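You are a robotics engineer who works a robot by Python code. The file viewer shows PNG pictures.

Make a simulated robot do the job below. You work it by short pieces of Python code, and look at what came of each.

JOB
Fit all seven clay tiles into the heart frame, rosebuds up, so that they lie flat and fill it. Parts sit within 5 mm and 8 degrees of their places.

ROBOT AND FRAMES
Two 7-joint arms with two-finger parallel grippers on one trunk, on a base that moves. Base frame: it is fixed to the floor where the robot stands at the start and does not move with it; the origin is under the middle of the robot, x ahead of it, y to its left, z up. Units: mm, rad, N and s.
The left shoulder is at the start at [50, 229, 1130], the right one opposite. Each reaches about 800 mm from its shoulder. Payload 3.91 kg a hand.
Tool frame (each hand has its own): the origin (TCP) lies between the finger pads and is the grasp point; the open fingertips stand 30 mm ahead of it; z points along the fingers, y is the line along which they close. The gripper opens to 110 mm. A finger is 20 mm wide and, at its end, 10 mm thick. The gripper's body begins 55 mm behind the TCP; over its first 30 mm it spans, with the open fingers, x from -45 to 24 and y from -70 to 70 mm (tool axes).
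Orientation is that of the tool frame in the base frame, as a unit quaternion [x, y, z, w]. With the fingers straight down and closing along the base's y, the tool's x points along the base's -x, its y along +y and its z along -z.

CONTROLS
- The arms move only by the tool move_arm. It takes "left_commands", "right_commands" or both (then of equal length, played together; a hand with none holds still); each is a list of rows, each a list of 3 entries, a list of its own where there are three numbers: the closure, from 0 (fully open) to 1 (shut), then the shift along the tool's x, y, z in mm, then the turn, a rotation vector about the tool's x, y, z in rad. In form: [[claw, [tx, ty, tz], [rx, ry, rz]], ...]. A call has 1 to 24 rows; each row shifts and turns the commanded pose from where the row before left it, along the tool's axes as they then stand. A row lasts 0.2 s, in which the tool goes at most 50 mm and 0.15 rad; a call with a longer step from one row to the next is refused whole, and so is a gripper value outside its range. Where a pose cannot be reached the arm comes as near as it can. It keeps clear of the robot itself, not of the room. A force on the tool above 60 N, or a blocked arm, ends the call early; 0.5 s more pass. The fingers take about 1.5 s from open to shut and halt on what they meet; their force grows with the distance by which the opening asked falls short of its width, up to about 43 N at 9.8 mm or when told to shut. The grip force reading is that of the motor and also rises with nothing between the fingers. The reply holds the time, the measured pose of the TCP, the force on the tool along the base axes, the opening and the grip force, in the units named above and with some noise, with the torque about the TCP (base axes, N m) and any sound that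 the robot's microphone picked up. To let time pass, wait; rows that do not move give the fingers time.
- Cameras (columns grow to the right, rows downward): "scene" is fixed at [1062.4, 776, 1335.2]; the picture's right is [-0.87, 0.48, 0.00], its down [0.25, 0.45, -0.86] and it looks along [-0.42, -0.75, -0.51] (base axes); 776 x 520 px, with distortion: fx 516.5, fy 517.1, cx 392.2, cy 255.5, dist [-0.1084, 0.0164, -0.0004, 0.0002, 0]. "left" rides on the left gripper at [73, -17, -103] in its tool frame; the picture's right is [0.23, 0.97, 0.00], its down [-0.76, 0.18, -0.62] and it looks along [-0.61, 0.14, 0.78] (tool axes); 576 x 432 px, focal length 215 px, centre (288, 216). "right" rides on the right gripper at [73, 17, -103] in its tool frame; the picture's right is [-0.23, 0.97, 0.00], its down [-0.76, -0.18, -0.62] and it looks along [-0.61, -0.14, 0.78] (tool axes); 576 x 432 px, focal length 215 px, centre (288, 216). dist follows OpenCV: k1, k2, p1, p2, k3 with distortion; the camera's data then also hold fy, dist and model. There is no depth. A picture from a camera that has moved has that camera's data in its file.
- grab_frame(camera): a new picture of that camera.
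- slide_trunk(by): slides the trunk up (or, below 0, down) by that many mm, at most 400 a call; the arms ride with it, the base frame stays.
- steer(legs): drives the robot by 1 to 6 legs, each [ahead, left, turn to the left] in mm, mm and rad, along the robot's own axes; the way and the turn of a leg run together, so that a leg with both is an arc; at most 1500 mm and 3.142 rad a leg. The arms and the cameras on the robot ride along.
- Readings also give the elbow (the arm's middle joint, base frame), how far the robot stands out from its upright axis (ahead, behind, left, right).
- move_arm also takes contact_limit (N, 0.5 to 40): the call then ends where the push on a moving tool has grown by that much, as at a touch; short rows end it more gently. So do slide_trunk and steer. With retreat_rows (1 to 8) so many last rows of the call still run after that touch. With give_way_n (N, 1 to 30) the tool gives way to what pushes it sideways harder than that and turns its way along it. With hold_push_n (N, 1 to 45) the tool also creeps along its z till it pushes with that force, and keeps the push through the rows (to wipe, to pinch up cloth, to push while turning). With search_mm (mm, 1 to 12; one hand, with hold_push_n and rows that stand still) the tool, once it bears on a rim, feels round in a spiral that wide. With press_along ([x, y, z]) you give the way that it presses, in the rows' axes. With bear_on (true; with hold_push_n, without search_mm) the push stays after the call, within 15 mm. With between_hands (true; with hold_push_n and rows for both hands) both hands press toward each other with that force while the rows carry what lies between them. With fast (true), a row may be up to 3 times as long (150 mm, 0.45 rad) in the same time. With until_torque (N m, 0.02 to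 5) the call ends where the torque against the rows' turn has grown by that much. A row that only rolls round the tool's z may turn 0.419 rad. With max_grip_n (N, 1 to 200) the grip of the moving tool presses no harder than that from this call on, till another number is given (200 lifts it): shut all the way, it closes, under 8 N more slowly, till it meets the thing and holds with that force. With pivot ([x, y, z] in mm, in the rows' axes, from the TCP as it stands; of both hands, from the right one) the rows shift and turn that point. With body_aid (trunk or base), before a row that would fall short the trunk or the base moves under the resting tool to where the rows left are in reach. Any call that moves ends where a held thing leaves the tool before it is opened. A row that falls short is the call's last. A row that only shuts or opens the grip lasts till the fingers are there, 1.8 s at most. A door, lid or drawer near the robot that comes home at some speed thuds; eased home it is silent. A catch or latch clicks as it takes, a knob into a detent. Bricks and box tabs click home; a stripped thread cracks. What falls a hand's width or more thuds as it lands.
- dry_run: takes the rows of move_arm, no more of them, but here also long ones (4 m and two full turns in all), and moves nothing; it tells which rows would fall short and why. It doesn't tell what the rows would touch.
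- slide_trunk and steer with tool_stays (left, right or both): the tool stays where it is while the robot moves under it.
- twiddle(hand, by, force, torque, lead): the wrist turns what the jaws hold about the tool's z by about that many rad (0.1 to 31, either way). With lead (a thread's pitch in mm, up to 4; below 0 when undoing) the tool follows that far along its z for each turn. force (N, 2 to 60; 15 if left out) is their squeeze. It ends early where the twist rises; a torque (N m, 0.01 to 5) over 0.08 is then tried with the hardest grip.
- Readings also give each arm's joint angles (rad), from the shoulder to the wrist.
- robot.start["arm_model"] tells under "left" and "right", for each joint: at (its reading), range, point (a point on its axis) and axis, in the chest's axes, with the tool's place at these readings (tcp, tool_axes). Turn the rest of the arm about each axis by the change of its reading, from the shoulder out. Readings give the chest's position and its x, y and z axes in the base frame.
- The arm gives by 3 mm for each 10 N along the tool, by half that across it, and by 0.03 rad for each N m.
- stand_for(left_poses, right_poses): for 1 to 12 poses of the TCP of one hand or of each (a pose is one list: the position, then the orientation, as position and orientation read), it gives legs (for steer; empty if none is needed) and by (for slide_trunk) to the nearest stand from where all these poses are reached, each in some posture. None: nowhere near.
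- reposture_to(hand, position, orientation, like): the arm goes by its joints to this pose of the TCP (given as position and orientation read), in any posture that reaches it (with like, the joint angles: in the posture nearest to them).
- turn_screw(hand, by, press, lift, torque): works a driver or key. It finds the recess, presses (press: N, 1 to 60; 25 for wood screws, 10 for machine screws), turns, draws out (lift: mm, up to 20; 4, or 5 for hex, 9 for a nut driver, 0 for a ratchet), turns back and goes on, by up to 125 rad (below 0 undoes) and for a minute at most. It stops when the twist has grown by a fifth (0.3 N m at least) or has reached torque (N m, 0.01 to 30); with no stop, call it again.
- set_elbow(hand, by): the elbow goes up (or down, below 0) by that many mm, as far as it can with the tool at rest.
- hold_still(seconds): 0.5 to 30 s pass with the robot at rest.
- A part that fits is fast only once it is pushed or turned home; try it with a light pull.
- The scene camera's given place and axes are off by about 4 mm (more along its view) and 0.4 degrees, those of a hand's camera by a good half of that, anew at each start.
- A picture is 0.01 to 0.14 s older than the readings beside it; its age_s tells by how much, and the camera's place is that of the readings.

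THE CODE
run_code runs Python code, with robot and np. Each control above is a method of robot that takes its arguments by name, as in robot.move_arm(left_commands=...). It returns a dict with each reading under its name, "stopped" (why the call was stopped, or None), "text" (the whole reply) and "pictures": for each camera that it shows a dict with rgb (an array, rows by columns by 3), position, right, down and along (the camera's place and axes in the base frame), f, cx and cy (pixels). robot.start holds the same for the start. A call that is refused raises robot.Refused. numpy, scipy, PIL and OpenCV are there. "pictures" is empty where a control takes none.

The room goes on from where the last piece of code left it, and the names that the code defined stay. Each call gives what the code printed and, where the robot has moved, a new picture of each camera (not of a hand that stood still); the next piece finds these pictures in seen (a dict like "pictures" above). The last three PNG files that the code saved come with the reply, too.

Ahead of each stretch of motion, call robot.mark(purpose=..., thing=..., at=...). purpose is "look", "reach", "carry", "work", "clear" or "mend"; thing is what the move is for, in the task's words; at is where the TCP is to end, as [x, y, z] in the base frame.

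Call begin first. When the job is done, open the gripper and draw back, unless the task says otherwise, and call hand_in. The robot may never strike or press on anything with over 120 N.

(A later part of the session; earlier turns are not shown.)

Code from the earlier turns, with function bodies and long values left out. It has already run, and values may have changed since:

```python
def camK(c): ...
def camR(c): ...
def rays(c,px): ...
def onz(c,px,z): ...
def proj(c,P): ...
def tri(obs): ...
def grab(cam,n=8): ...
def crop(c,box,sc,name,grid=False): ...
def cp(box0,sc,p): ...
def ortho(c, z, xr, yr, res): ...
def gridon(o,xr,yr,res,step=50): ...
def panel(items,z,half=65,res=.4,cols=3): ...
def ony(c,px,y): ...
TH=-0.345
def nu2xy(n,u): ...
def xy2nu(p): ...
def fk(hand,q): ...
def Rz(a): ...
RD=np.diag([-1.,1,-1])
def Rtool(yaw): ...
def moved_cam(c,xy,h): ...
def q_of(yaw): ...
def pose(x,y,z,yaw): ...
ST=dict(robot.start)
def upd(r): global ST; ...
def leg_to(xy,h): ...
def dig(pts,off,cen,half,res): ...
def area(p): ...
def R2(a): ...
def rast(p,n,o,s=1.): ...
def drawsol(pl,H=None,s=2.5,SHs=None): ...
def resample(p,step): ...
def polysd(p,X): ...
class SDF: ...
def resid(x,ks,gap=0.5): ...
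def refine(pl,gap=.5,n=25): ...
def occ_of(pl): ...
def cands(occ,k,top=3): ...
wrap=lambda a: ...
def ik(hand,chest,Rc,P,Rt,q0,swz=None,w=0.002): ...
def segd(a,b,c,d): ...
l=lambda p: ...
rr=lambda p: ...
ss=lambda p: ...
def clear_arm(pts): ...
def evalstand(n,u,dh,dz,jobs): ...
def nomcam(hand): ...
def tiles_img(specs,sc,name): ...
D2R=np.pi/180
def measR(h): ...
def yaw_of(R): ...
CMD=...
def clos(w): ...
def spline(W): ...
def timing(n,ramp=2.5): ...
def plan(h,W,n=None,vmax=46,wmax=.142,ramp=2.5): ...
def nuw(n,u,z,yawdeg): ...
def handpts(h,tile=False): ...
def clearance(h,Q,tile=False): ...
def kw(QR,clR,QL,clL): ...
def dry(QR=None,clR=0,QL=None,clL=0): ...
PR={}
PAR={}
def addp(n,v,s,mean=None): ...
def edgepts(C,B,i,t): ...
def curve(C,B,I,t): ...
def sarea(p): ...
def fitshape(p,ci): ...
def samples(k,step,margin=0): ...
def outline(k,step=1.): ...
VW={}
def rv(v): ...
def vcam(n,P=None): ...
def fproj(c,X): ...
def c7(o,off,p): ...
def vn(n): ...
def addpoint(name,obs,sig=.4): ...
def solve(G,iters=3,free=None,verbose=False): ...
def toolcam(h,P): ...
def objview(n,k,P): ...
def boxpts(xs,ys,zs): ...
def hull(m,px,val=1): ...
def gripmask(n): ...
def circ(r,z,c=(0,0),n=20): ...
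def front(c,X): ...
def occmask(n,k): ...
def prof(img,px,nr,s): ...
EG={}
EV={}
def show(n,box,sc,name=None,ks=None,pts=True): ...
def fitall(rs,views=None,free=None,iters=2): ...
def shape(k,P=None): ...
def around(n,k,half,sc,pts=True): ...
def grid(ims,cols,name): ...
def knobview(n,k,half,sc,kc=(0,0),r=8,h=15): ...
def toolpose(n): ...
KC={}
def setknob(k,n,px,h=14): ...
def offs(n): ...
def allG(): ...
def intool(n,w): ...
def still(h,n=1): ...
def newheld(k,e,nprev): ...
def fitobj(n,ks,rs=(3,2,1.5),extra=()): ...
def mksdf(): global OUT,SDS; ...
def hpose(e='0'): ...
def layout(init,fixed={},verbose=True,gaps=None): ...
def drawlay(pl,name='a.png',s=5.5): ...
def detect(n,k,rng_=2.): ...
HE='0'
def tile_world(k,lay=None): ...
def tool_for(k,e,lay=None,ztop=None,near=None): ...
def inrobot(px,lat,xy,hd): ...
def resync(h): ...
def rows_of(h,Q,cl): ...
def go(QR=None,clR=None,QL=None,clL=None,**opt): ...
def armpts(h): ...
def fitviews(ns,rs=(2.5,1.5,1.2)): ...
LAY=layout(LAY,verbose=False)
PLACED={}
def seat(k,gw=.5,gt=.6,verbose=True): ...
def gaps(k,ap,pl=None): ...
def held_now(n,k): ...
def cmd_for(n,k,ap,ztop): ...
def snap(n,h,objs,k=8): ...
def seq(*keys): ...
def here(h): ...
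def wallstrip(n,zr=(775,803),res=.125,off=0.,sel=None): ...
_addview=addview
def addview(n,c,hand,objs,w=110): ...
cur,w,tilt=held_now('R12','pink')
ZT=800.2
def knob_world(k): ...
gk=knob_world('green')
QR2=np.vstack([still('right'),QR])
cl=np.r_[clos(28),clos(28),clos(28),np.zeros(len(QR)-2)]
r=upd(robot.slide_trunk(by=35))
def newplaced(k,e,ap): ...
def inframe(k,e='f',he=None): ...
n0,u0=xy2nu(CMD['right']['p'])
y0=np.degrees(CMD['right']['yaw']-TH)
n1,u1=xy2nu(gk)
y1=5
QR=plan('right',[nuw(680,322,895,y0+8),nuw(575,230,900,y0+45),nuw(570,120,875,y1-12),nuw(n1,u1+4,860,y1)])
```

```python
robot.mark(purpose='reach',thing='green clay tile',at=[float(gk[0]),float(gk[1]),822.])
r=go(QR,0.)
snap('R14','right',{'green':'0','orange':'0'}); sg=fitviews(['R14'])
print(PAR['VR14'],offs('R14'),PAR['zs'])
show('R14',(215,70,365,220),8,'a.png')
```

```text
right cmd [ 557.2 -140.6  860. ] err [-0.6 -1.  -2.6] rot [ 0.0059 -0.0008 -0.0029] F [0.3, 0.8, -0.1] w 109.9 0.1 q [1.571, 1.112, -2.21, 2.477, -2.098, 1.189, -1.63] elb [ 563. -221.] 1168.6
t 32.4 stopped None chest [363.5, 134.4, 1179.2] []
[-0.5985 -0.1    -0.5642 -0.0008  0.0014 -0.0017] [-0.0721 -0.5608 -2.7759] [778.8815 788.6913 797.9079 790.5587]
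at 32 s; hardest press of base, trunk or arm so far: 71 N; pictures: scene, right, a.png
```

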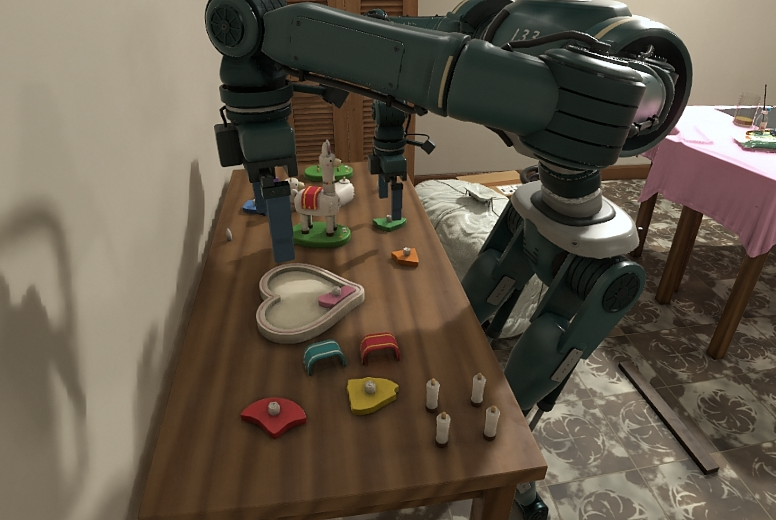

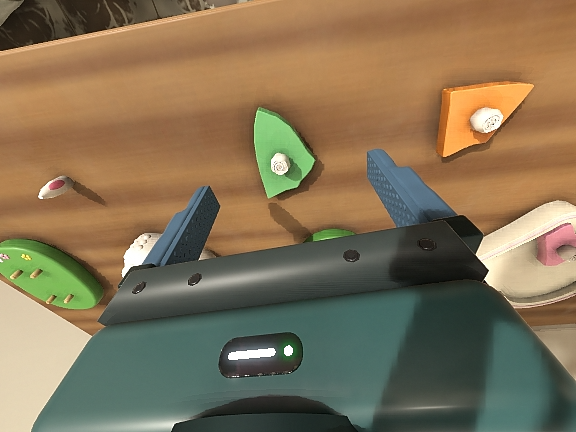

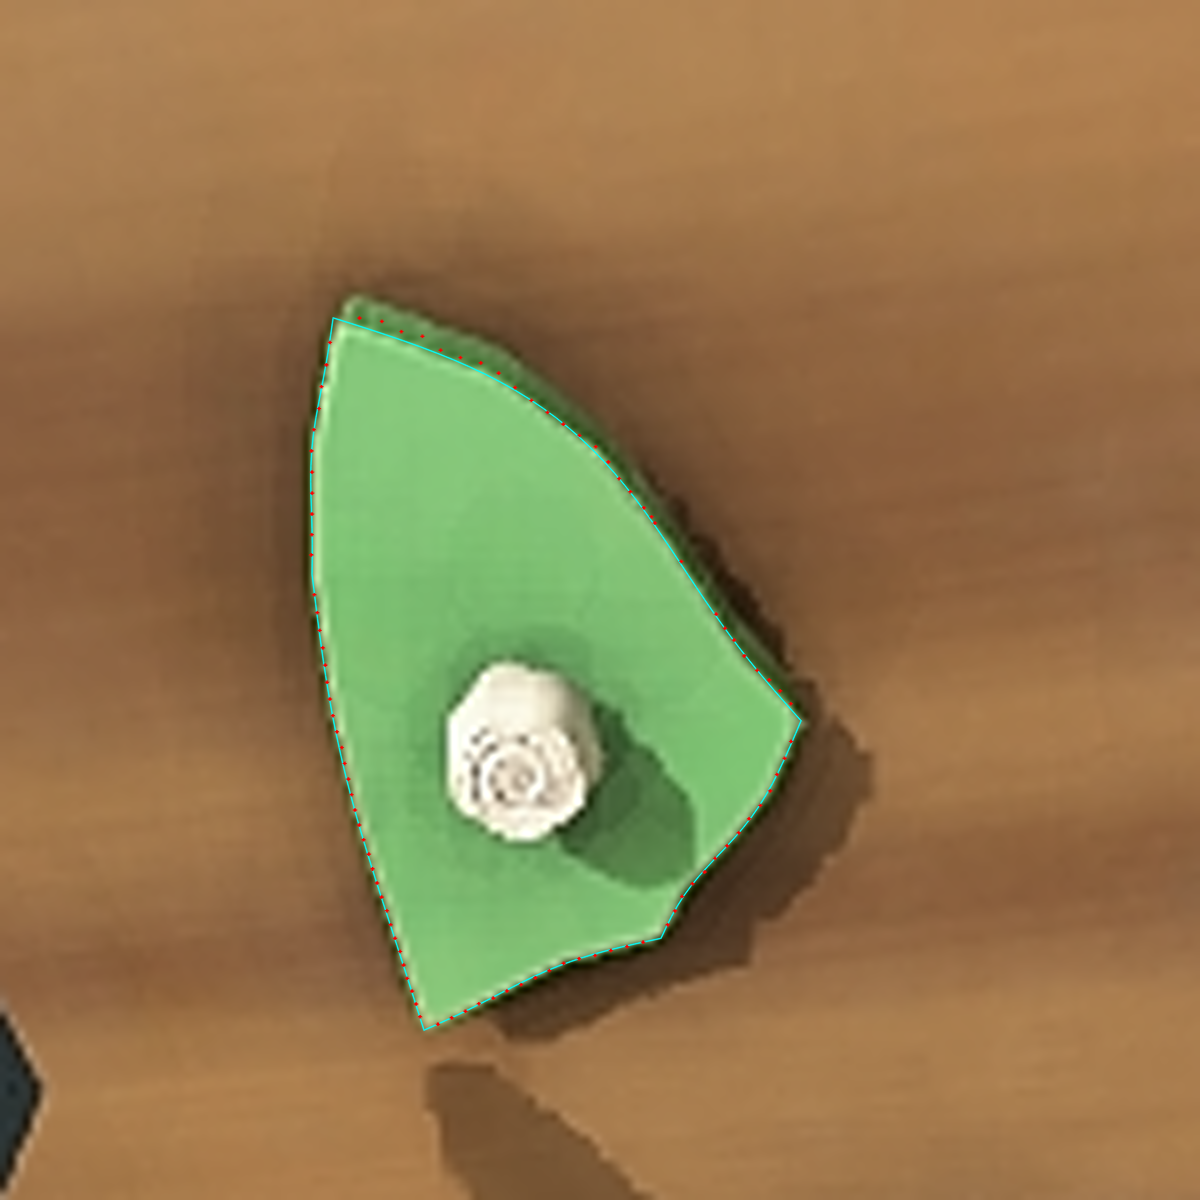

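```python
def descend(k,n,px,hand,tip=4.3,yoff=0.,rows=5,yaw=None):
    w=setknob(k,n,px); o=offs(n); y=CMD[hand]['yaw'] if yaw is None else yaw
    tgt=np.r_[w[:2],PAR['zs'][1]+tip+30]-o-Rtool(y)@[0,yoff,0]
    Q=plan(hand,[[*tgt[:2],(tgt[2]+CMD[hand]['p'][2])/2,y],[*tgt,y]],n=rows); cl=np.minimum(CMD[hand]['cl']+np.arange(1,rows+1)*.22,.7); cl[-1]=.7
    print('knob',w,'offs',o,clearance(hand,Q))
    return Q,cl
Q,cl=descend('green','R14',cp((215,70),8,(518,778)),'right',yoff=-.5)
r=go(Q,cl)
snap('R15','right',{'green':'0'}); sg=fitviews(['R15'],(1.5,1.2))
print('knob base in tool',intool('R15',knob_world('green')),offs('R15'))
show('R15',(220,100,360,240),7,'a.png')
```

```text
knob [ 554.8853 -146.5816  802.6913] offs [-0.0721 -0.5608 -2.7759] {'neck': 60, 'nose': 44, 'body': 50, 'head2': 153, 'body2': 73, 'wall': 342}
right cmd [ 555.1 -145.5  825.8] err [-0.2 -0.6 -1.1] rot [ 0.004  -0.0005 -0.0029] F [0.9, -0.3, -0.2] w 82.0 0.2 q [1.456, 1.101, -2.199, 2.416, -2.194, 1.154, -1.63] elb [ 565. -218.] 1148.6
t 33.9 stopped None chest [364.2, 132.9, 1176.9] []
knob base in tool [ 0.2452 -1.6796 36.0355] [ 0.4635  0.5053 -0.9278]
at 35 s; hardest press of base, trunk or arm so far: 71 N; pictures: scene, right, a.png
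```

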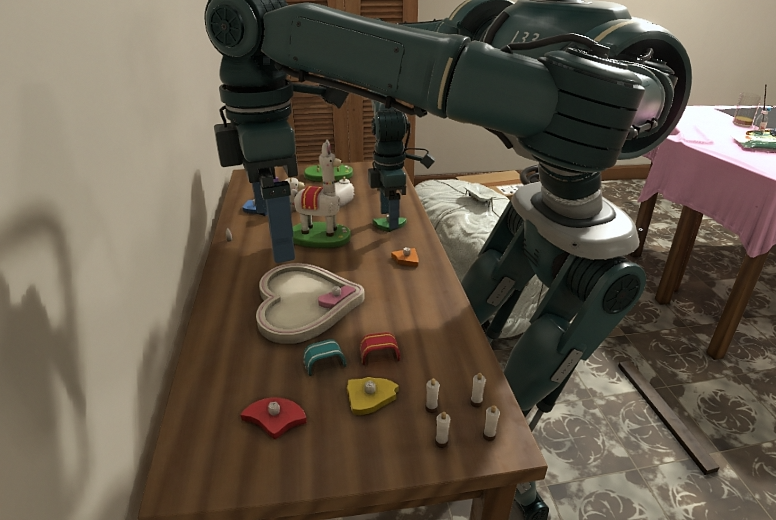

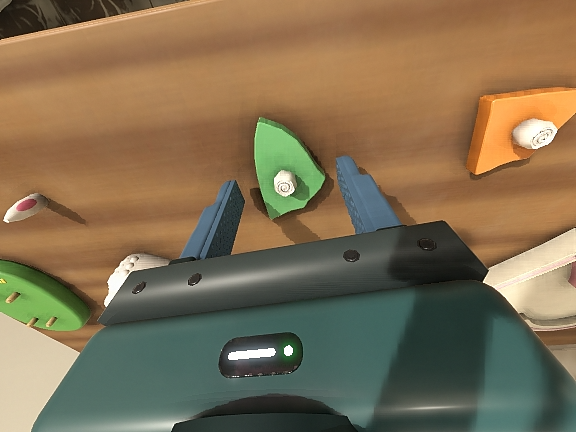

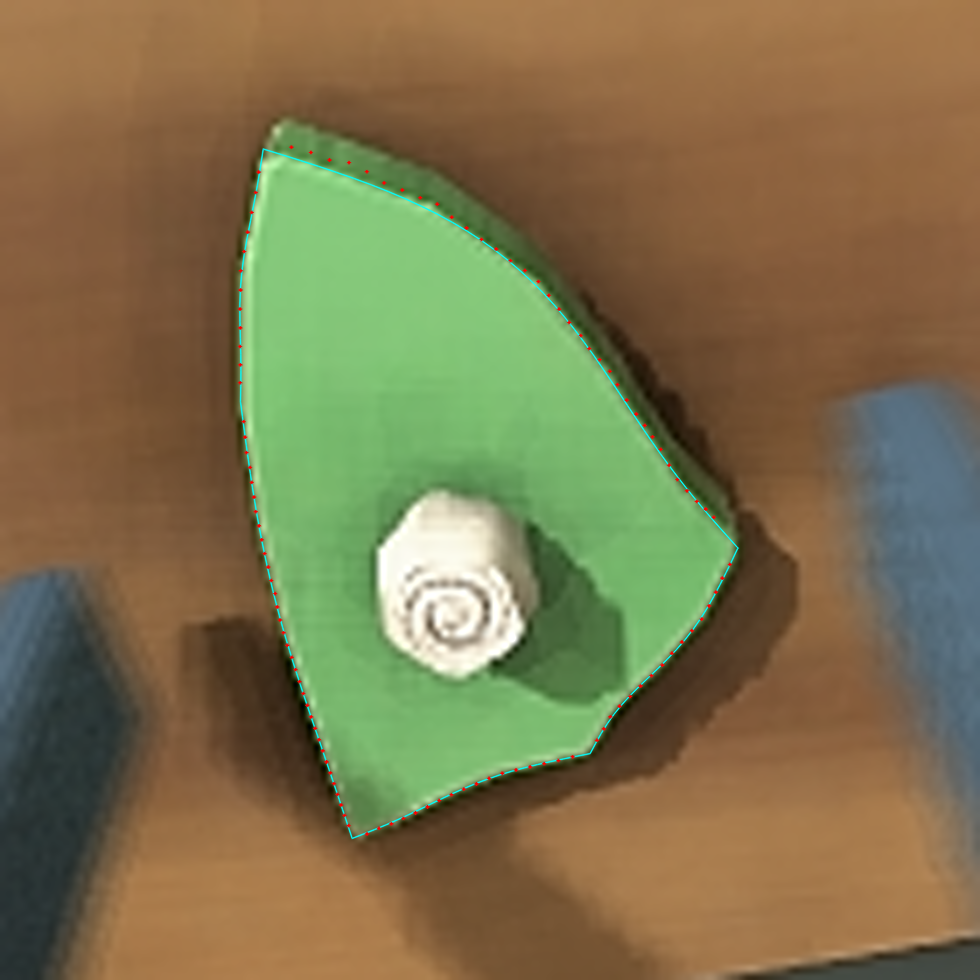

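```python
def grasp(k,n,hand,yoff=0.,tip=4.3,N=20):
    d=intool(n,knob_world(k))-[0,yoff,30+tip]; d[abs(d)<.5]=0; print('correct by',d)
    q=here(hand); q[:3]+=Rtool(q[3])@d
    Q=np.array([q,q]) if np.any(d) else np.array([q]); cl=np.array([.78,1.])[-len(Q):]
    r=go(**({'QR':Q,'clR':cl} if hand=='right' else {'QL':Q,'clL':cl}),max_grip_n=N); return d
d=grasp('green','R15','right',yoff=-.5)
```

```text
correct by [ 0.     -1.1796  1.7355]
right cmd [ 554.8 -146.7  824. ] err [0.3 0.9 0.1] rot [ 0.0017 -0.0022 -0.0031] F [0.6, -0.7, 0.1] w 14.2 16.6 q [1.45, 1.103, -2.201, 2.412, -2.201, 1.15, -1.632] elb [ 562. -219.] 1146.2
t 37.7 stopped None chest [364.2, 132.9, 1176.8] []
at 38 s; hardest press of base, trunk or arm so far: 71 N; pictures: scene, right
```

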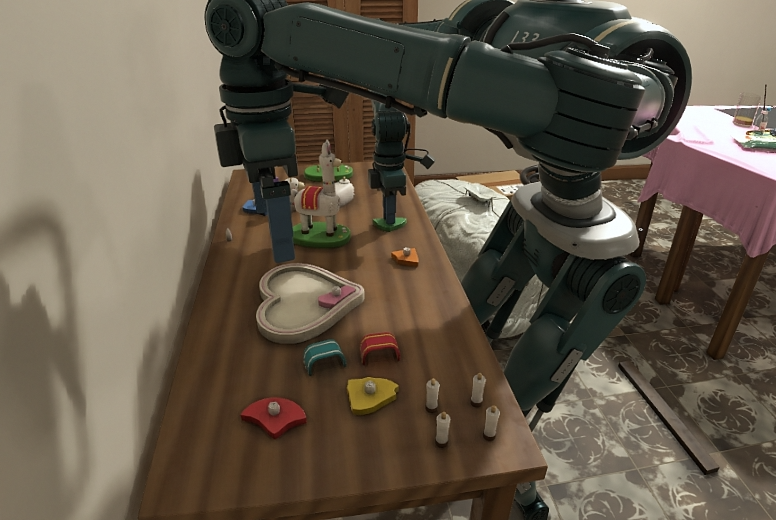

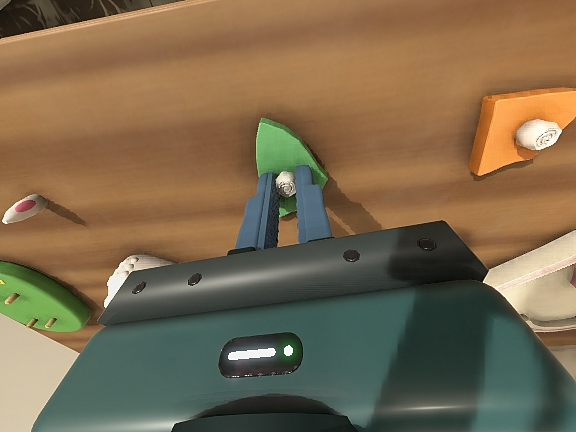

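```python
def take_held(k,n,hand,nprev,others={}):
    c=grab(hand,8); addview(n,c,hand,{k:'0',**others},w=ST[hand+'_width'])
    PAR['V'+n][:]=PAR['V'+nprev]
    newheld(k,'h',n); pr=PAR['T'+k+'h'].copy(); PR['T'+k+'h'][1][:]=[1,1,.4,.004,.004,.03]
    VW[n]['objs'][k]='h'; sg=fitviews([n],(2,1.2)); print('in hand prior',pr,'\n        fit',PAR['T'+k+'h'])
take_held('green','R16','right','R15',{'orange':'0'})
mksdf(); LAY=layout(LAY,verbose=False); ap=seat('green')
tp=tool_for('green','h',lay=ap,ztop=ZT,near=CMD['right']['yaw']-2.4); print(tp,xy2nu(tp),np.degrees(tp[3]-TH))
n0,u0=xy2nu(CMD['right']['p']); y0=np.degrees(CMD['right']['yaw']-TH); y1=np.degrees(tp[3]-TH)
def heart_dir(v): return np.r_[R2(hpose(HE)[0])@np.array(v,float),0,0]
hov=tp+heart_dir([2.5,-1.5])+[0,0,16,0]; n1,u1=xy2nu(hov)
QR=plan('right',[nuw(n0,u0+5,858,y0),nuw(570,130,880,y0-15),nuw(590,260,895,y0-60),nuw(n1-25,u1-12,895,y1+8),nuw(n1,u1,880,y1),hov])
print(len(QR),clearance('right',QR,True)); dry(QR,1.)
show('R16',(220,100,360,240),6,'a.png')
```

```text
in hand prior [-0.9152  1.5012 32.8923 -0.0012 -0.0001  0.2592] 
        fit [-1.5985  1.6748 33.087  -0.0007  0.0001  0.2758]
green seat vs nominal [-1.21 -0.12] 0.23
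   gaps: | wall 0.3/0.5/0.7 | pink 0.5/0.6/0.7
[842.9109 102.5649 833.287   -2.6362] [758.5557 381.5909] -131.27754713044445
20 {'neck': 57, 'nose': 41, 'body': 52, 'head2': 159, 'body2': 61, 'wall': 116}
every row is in reach
at 38 s; hardest press of base, trunk or arm so far: 71 N; pictures: scene, a.png
```

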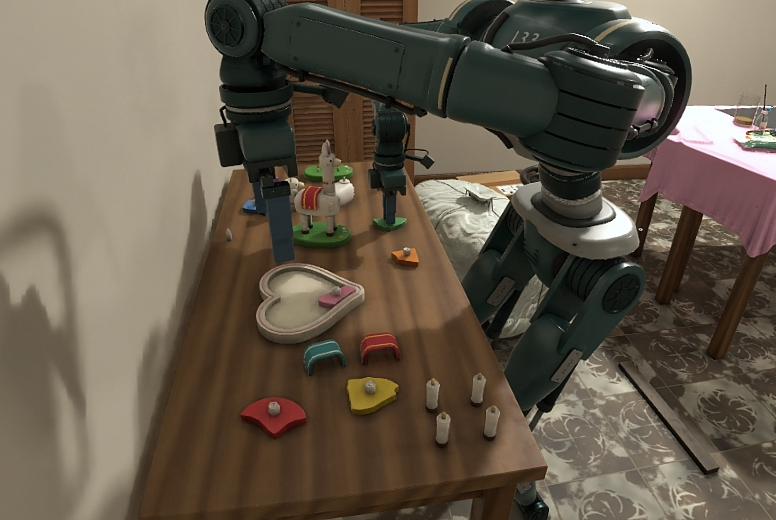

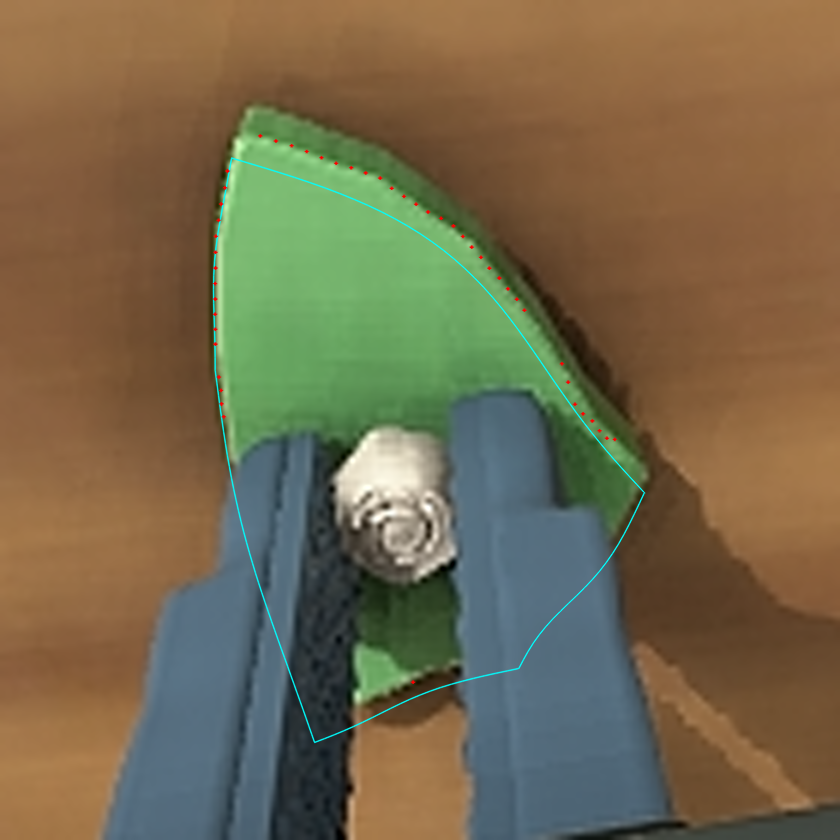

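```python
def reheld(k,n,nprev,d,yc=-.5):
    newheld(k,'h',nprev); T=PAR['T'+k+'h']; T[:3]-=d
    kb=T[:3]+RD@Rz(T[5])@[*KC[k],0]; T[1]+=yc-kb[1]
    PR['T'+k+'h']=(T.copy(),np.array([.7,.7,.4,.004,.004,.025])); pr=T.copy()
    sg=fitviews([n],(1.5,1.2)); print('in hand prior',pr,'\n        fit',PAR['T'+k+'h'])
del EG[('R16','green','top')],EV[('R16','green','top')]
VW['R15']['objs']['orange']='0'; fitviews(['R15'],(2,1.2))
reheld('green','R16','R15',d)
print(PAR['VR15'],PAR['VR16'],toolpose('R16')[0]-toolpose('R15')[0])
show('R16',(220,100,360,240),6,'a.png'); show('R16',(456,70,576,190),6,'b.png')
```

```text
in hand prior [-0.0158  2.1392 34.1903 -0.0021 -0.0004  0.2609] 
        fit [ 0.0251  2.203  34.1161 -0.0021 -0.0006  0.2638]
[-0.0194 -0.8631  0.5604 -0.0006  0.0002  0.0006] [-0.2988  0.7532 -0.3577  0.0007 -0.0003 -0.0004] [-0.3484 -0.8278 -1.3246]
at 38 s; hardest press of base, trunk or arm so far: 71 N; pictures: a.png, b.png
```

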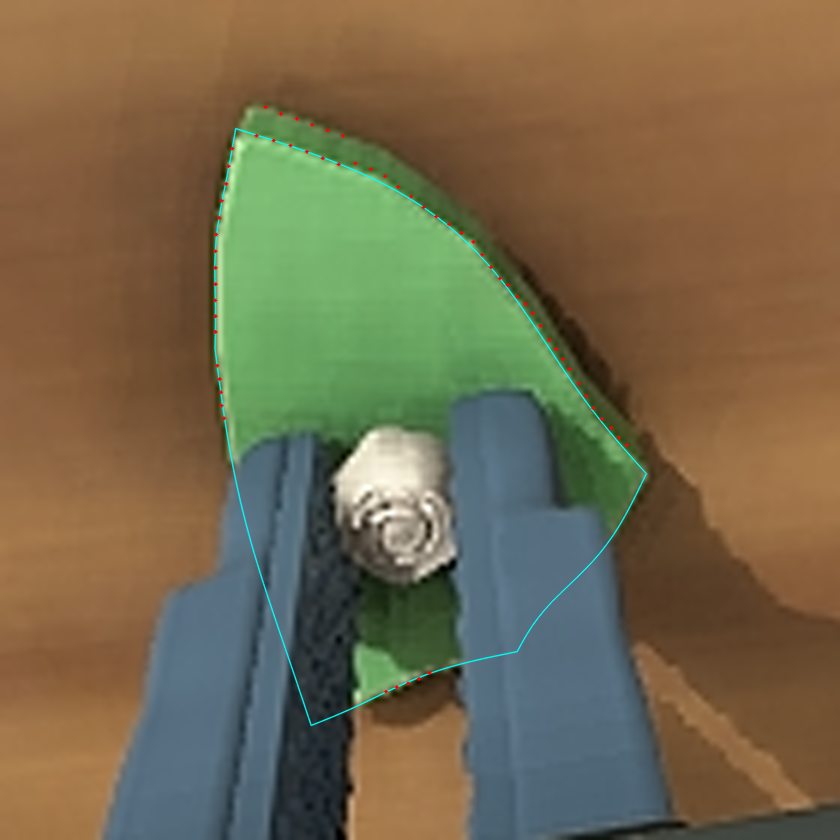

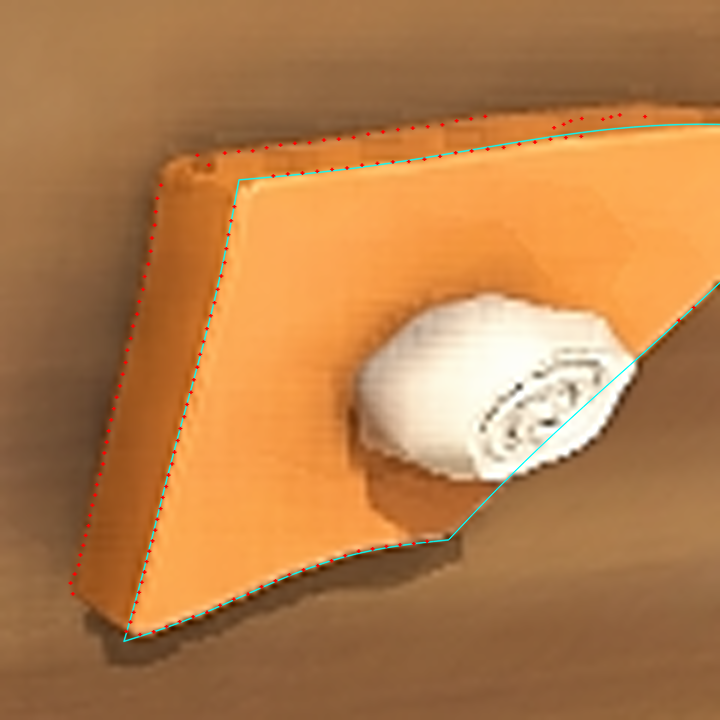

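```python
for n in VW:
    if VW[n]['hand']!='scene': PR['V'+n][1][:3]=.65
def addview(n,c,hand,objs,w=110):
    _addview(n,c,hand,objs,w); VW[n]['skip']=[('heart','floor')]
    if hand!='scene': PR['V'+n][1][:3]=.65
tp=tool_for('green','h',lay=ap,ztop=ZT,near=CMD['right']['yaw']-2.4); y1=np.degrees(tp[3]-TH)
hov=tp+heart_dir([2.5,-1.5])+[0,0,17,0]-[-1,.8,0,0]; n1,u1=xy2nu(hov)
QR=plan('right',[nuw(n0,u0+5,858,y0),nuw(570,130,880,y0-15),nuw(590,260,895,y0-60),nuw(n1-25,u1-12,895,y1+8),nuw(n1,u1,880,y1),hov])
cle=clearance('right',QR,True); print(len(QR),cle); assert min(cle.values())>25
robot.mark(purpose='carry',thing='green clay tile',at=[float(v) for v in tp[:3]])
r=go(QR,1.); print('arm clearance',clear_arm(armpts('right')))
snap('R17','right',{'green':'h','heart':'0','pink':'f'}); sg=fitviews(['R17'])
def report(n,k):
    global cur
    cur,w,tilt=held_now(n,k); print('now',np.degrees(wrap(cur[0]-ap[0])).round(2),(cur[1]-ap[1]).round(2),'ztop',w[2].round(2),'tilt',tilt.round(4),'inhand',PAR['T'+k+VW[n]['objs'][k]],'V',PAR['V'+n]); gaps(k,cur)
PLACED['pink']=inframe('pink'); report('R17','green')
show('R17',(190,70,400,250),5,'a.png')
```

```text
20 {'neck': 57, 'nose': 41, 'body': 52, 'head2': 159, 'body2': 61, 'wall': 117}
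right cmd [844.1  99.2 851.3] err [ 0.5  0.7 -0. ] rot [ 0.0049 -0.0028  0.0002] F [-0.5, -0.2, -0.6] w 14.2 16.3 q [1.288, -0.037, -1.618, 1.122, -1.812, 1.412, 0.45] elb [667.  96.] 1092.3
t 42.2 stopped None chest [365.1, 133.2, 1178.8] []
arm clearance 16.398012202534375
now -0.26 [ 4.01 -0.08] ztop 816.57 tilt [ 0.0071 -0.004   0.    ] inhand [ 0.0223  2.2284 34.3125 -0.0017  0.      0.2621] V [ 1.5693 -0.194   0.4046 -0.0002  0.0005 -0.0028]
   gaps: | wall 1.7/3.0/3.5 | pink 2.7/3.2/3.9
at 42 s; hardest press of base, trunk or arm so far: 71 N; pictures: scene, right, a.png
```

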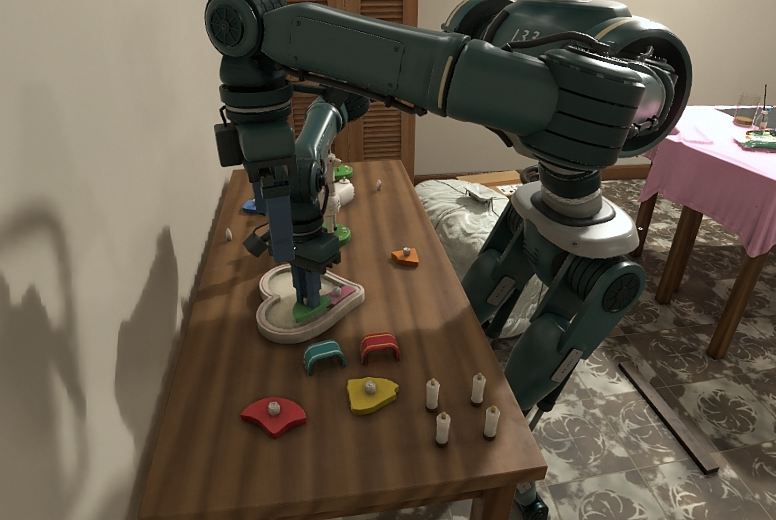

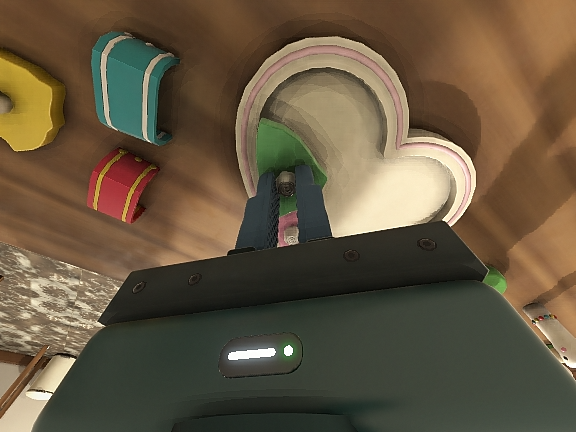

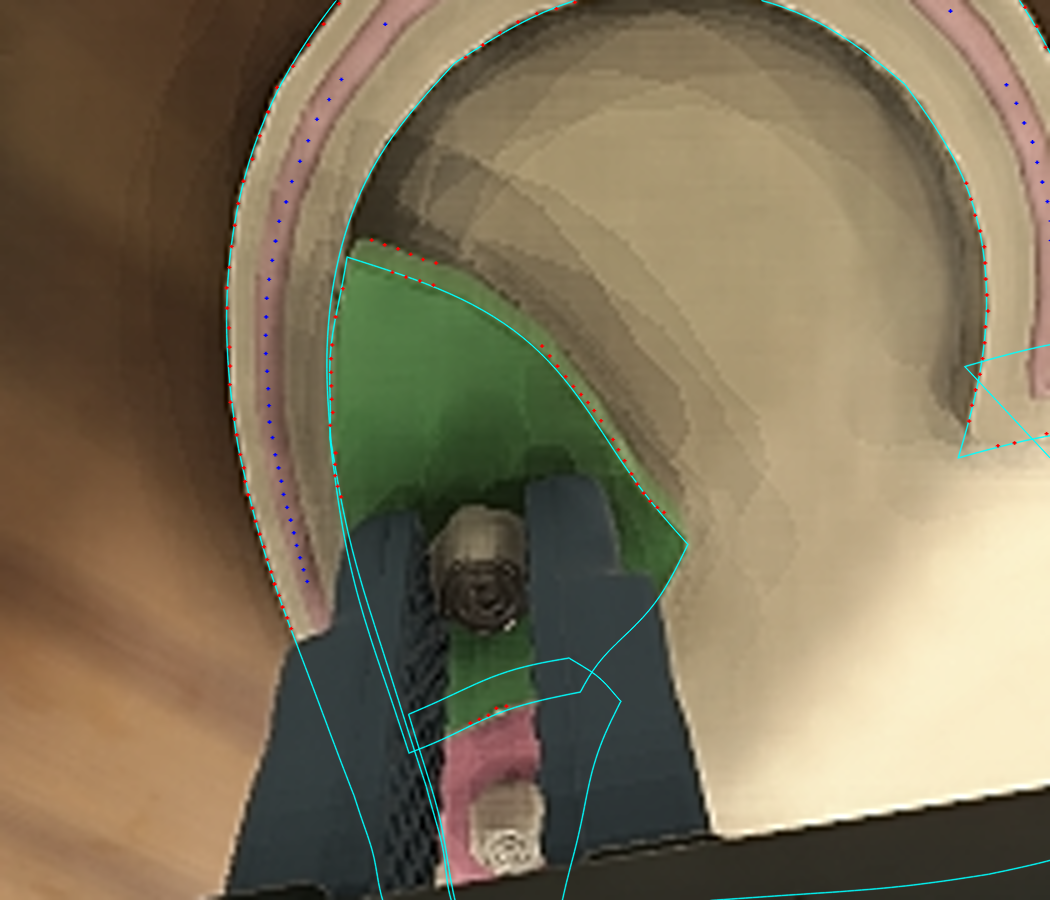

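```python
r=upd(robot.set_elbow(hand='right',by=60)); print(r['stopped'],r['right_elbow'],r['right_joint angles'],r['right_position'],'clear',clear_arm(armpts('right')))
snap('R18','right',{'green':'h','heart':'0','pink':'f'}); sg=fitviews(['R18'])
report('R18','green')
S18=grab('scene',4); crop(S18,(270,70,400,260),6,'a.png')
```

```text
None [673.8, -120.3, 1157.8] [1.515, -0.098, -2.004, 1.114, -1.424, 1.159, 0.459] [844.9, 99.6, 851.3] clear 76.83004469181493
now -0.33 [ 4.45 -0.34] ztop 816.6 tilt [ 0.0067 -0.004   0.    ] inhand [-0.001   2.2674 34.43   -0.0015  0.0004  0.2606] V [ 1.4696 -0.2322  0.2375 -0.0002 -0.     -0.0021]
   gaps: | wall 2.2/3.5/4.1 | pink 2.7/3.3/4.0
at 43 s; hardest press of base, trunk or arm so far: 71 N; pictures: scene, a.png
```

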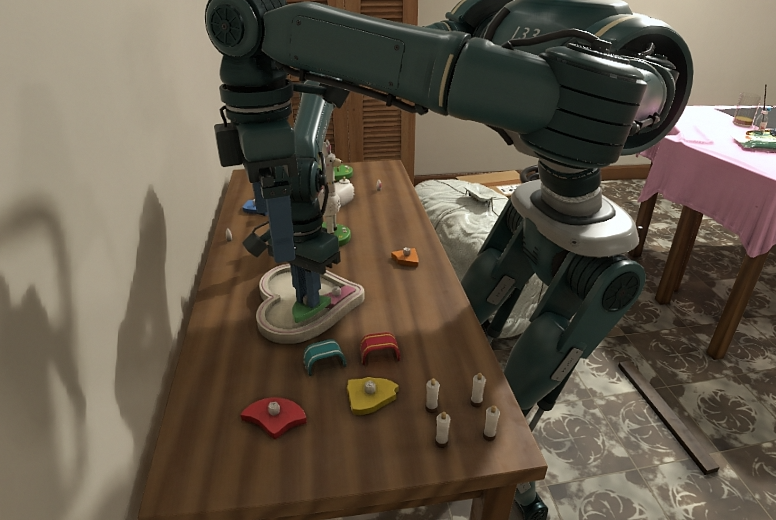

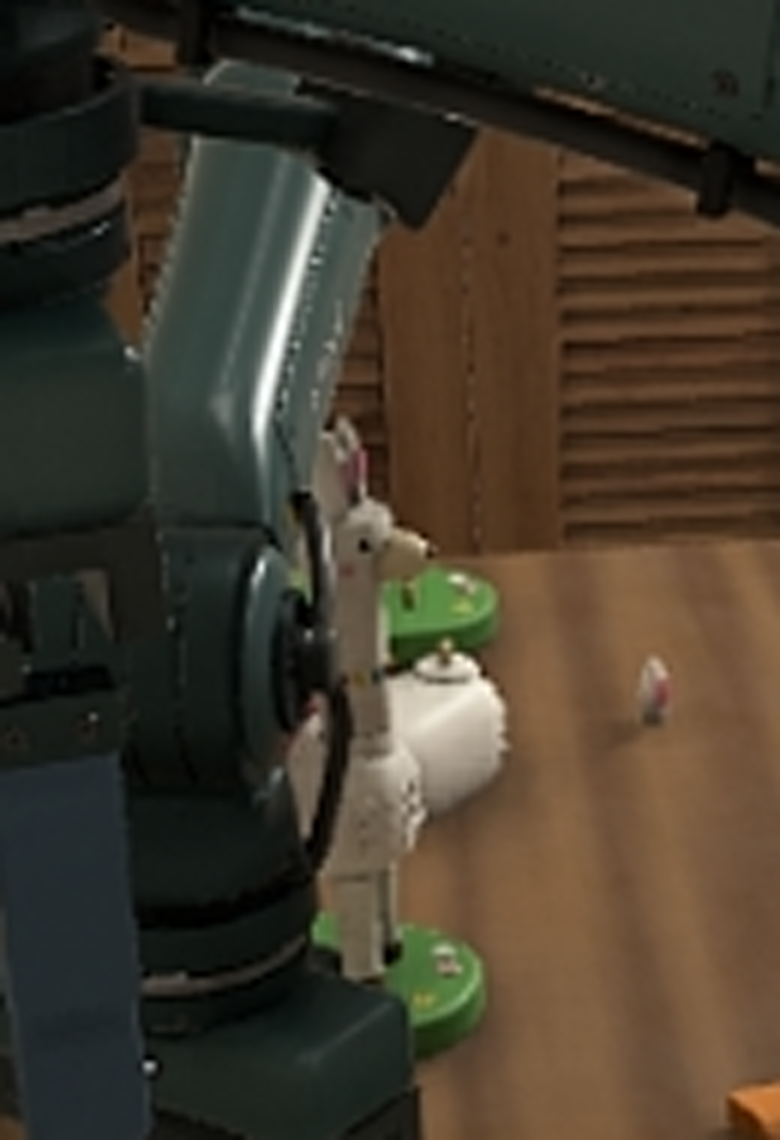

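```python
def setdown(n,k,hand,off,lim=4,zs_=(803.5,801.6,799.)):
    qa=cmd_for(n,k,(ap[0],ap[1]+off),zs_[0]); qb=cmd_for(n,k,ap,zs_[1]); qc=cmd_for(n,k,ap,zs_[2])
    Q=seq(here(hand),(qa,3),(qb,2),(qb,1),(qc,3))
    r=go(**({'QR':Q,'clR':1.} if hand=='right' else {'QL':Q,'clL':1.}),contact_limit=lim); CMD[hand]['tilt']=np.zeros(3); return r
r=setdown('R18','green','right',[1.5,-.4])
snap('R19','right',{'green':'h','heart':'0','pink':'f'}); sg=fitviews(['R19'])
report('R19','green')
show('R19',(190,70,400,250),5,'a.png',pts=False)
```

```text
right cmd [840.  101.1 833.7] err [ 0.2 -0.1  1.3] rot [ 0.0049 -0.0028 -0.0055] F [0.3, -0.1, 1.1] w 14.2 16.6 q [1.487, -0.103, -2.018, 1.11, -1.445, 1.136, 0.469] elb [672. 118.] 1147.4
t 45.9 stopped stopped in row 9 (right hand): the force on the tool changed by as much as was asked; the commanded pose now lies on the row's line, as far along as the tool got chest [364.0, 133.3, 1182.6] []
now -0.46 [-0.5  -0.69] ztop 800.46 tilt [ 0.0075 -0.0043  0.    ] inhand [-0.0551  2.2277 34.3965 -0.0018  0.0015  0.2587] V [-0.4199  0.3058 -0.836  -0.0003  0.0001 -0.0009]
   gaps: | wall 0.5/0.6/1.2 | pink 0.4/0.5/0.6
at 46 s; hardest press of base, trunk or arm so far: 71 N; pictures: scene, right, a.png
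```

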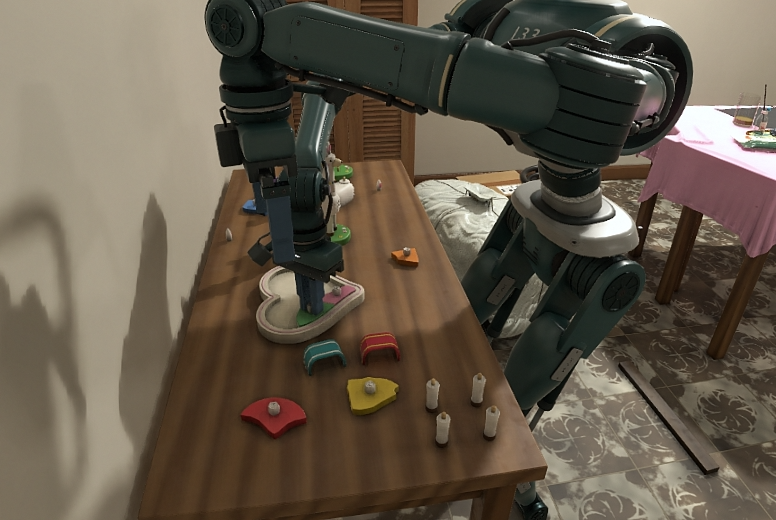

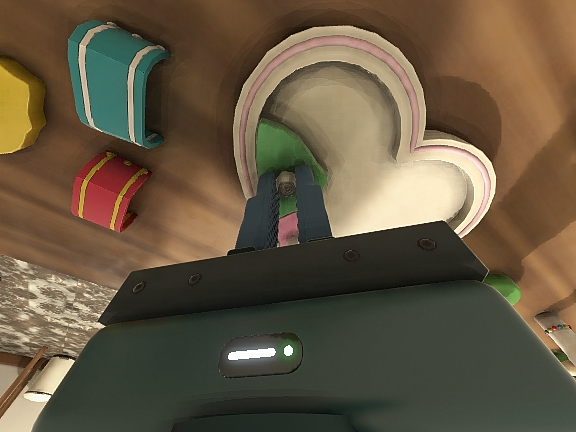

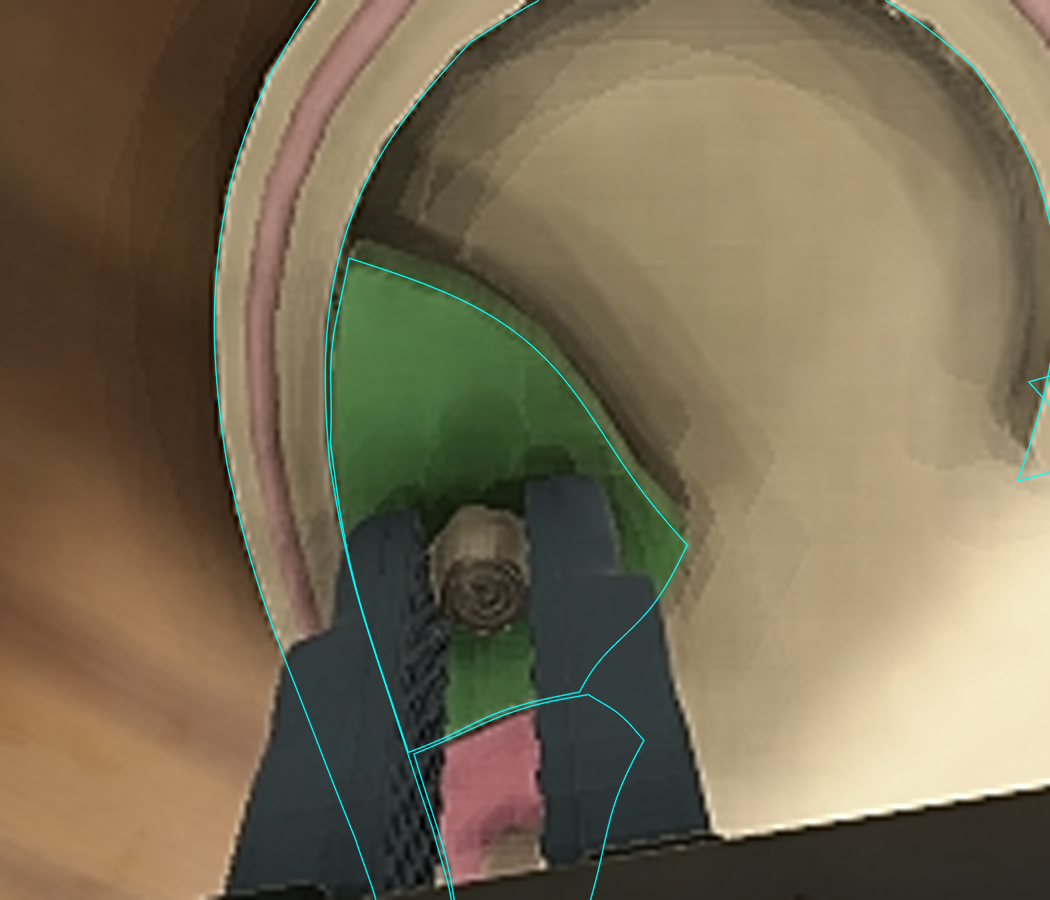

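```python
print(ST['trunk travel left (down, up)'])
PLACED['green']=cur; newplaced('green','f',cur)
for k in ('purple','blue','red','orange','yellow'): print(k,xy2nu(knob_world(k)).round(),round(np.degrees(wrap(tile_world(k)[0]))),xy2nu(tile_world(k)[1]).round())
n0,u0=xy2nu(CMD['right']['p']); y0=np.degrees(CMD['right']['yaw']-TH); pk=knob_world('purple'); n1,u1=xy2nu(pk); y1=-42
QR=plan('right',[nuw(n0,u0,900,y0),nuw(770,300,1040,y0+15),nuw(800,100,1085,y0+45),nuw(830,-130,1040,y1-15),nuw(n1,u1,950,y1),nuw(n1,u1,868,y1)])
rk=knob_world('red'); nl,ul=xy2nu(rk)
QL=plan('left',[nuw(nl-5,ul,1000,12),nuw(nl,ul,868,12)],n=len(QR))
print(len(QR),clearance('right',QR),clearance('left',QL))
clR=np.r_[clos(30),clos(30),np.zeros(len(QR)-2)]
dry(QR,clR,QL,0.);
dry(np.vstack([QR,[*pk[:2],822,QR[-1,3]]]),0.);
```

```text
[-403.0, 100.0]
purple [ 866. -260.] -115 [763. 264.]
blue [882. -88.] 140 [809. 278.]
red [814. 587.] 126 [809. 379.]
orange [560. 202.] -57 [725. 305.]
yellow [680. 567.] -176 [777. 327.]
21 {'neck': 29, 'nose': 69, 'body': 129, 'head2': 117, 'body2': 171, 'wall': 21} {'neck': 398, 'nose': 407, 'body': 394, 'head2': 567, 'body2': 551, 'wall': 92}
every row is in reach
every row is in reach
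at 46 s; hardest press of base, trunk or arm so far: 71 N; pictures: scene
```

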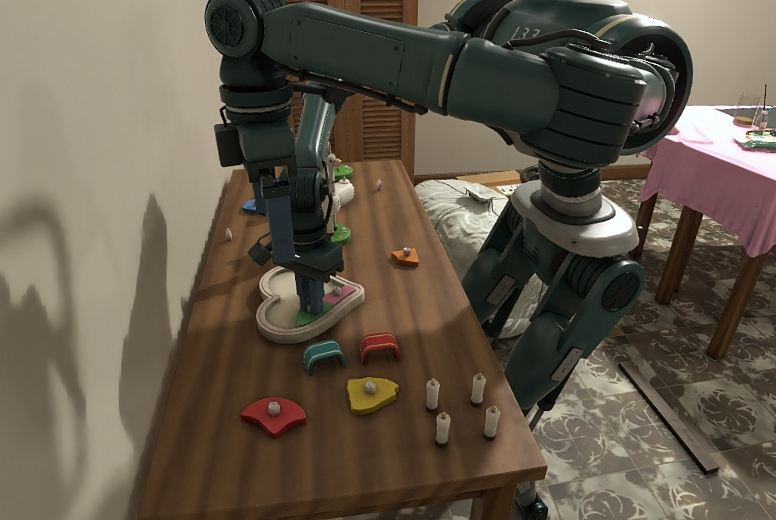

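```python
QR=plan('right',[nuw(n0,u0,905,y0),nuw(775,320,1045,y0+15),nuw(808,110,1095,y0+45),nuw(830,-130,1045,y1-15),nuw(n1-3,u1,950,y1),nuw(n1-3,u1,868,y1)])
QL=plan('left',[nuw(nl-5,ul,1000,12),nuw(nl,ul,868,12)],n=len(QR)-4); QL=np.vstack([still('left',4),QL])
cle=clearance('right',QR); print(len(QR),cle); assert cle['neck']>30 and len(QR)<24
clR=np.r_[[clos(30)]*9,np.zeros(len(QR)-9)]
robot.mark(purpose='clear',thing='green clay tile',at=[float(v) for v in CMD['right']['p']+[0,0,60]])
r=go(still('right'),clos(30))
robot.mark(purpose='reach',thing='purple and red clay tiles',at=[float(v) for v in QR[-1,:3]])
r=go(QR,clR,QL,0.); print(ST['trunk travel left (down, up)'])
snap('R20','right',{'purple':'0','blue':'0'}); snap('L20','left',{'red':'0','yellow':'0','heart':'0','green':'f','pink':'f'})
sg=fitviews(['R20','L20'],(3,2,1.5,1.2))
print(PAR['VR20'],PAR['VL20'],PAR['zs'])
show('R20',(215,70,365,220),7,'a.png'); show('L20',(215,70,365,220),7,'b.png')
```

```text
22 {'neck': 41, 'nose': 79, 'body': 136, 'head2': 117, 'body2': 169, 'wall': 24}
right cmd [840.2 101.  835. ] err [0. 0. 0.] rot [ 0.0049 -0.0028  0.    ] F [-0.4, 0.0, 1.3] w 29.9 0.1 q [1.487, -0.103, -2.018, 1.11, -1.445, 1.136, 0.469] elb [672. 118.] 1147.4
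t 46.4 stopped None chest [364.0, 133.3, 1182.7] []
right cmd [ 724.3 -536.3  868. ] err [ 3.1  1.3 -2. ] rot [ 0.0034 -0.0021  0.0058] F [0.0, 0.2, -0.2] w 109.3 0.0 q [1.426, 1.011, -1.845, 0.768, -1.328, 1.241, -2.559] elb [ 581. -201.] 1149.9
left cmd [964.7 277.  868. ] err [-2.  -0.1 -0.3] rot [-0.0019  0.0021 -0.0005] F [-0.1, 0.5, -0.2] w 110.1 0.1 q [1.37, 0.679, -1.639, 1.227, -1.651, 1.337, -2.499] elb [540. 691.] 1128.3
t 51.3 stopped None chest [363.2, 134.2, 1181.3] []
[-403.0, 100.0]
[ 0.3401 -0.2587 -0.3018 -0.0001 -0.0001 -0.0001] [ 1.7317 -0.2992  0.5222 -0.0002 -0.0009 -0.0006] [779.2464 789.2594 798.5537 790.5718]
at 51 s; hardest press of base, trunk or arm so far: 71 N; pictures: scene, right, left, a.png, b.png
```

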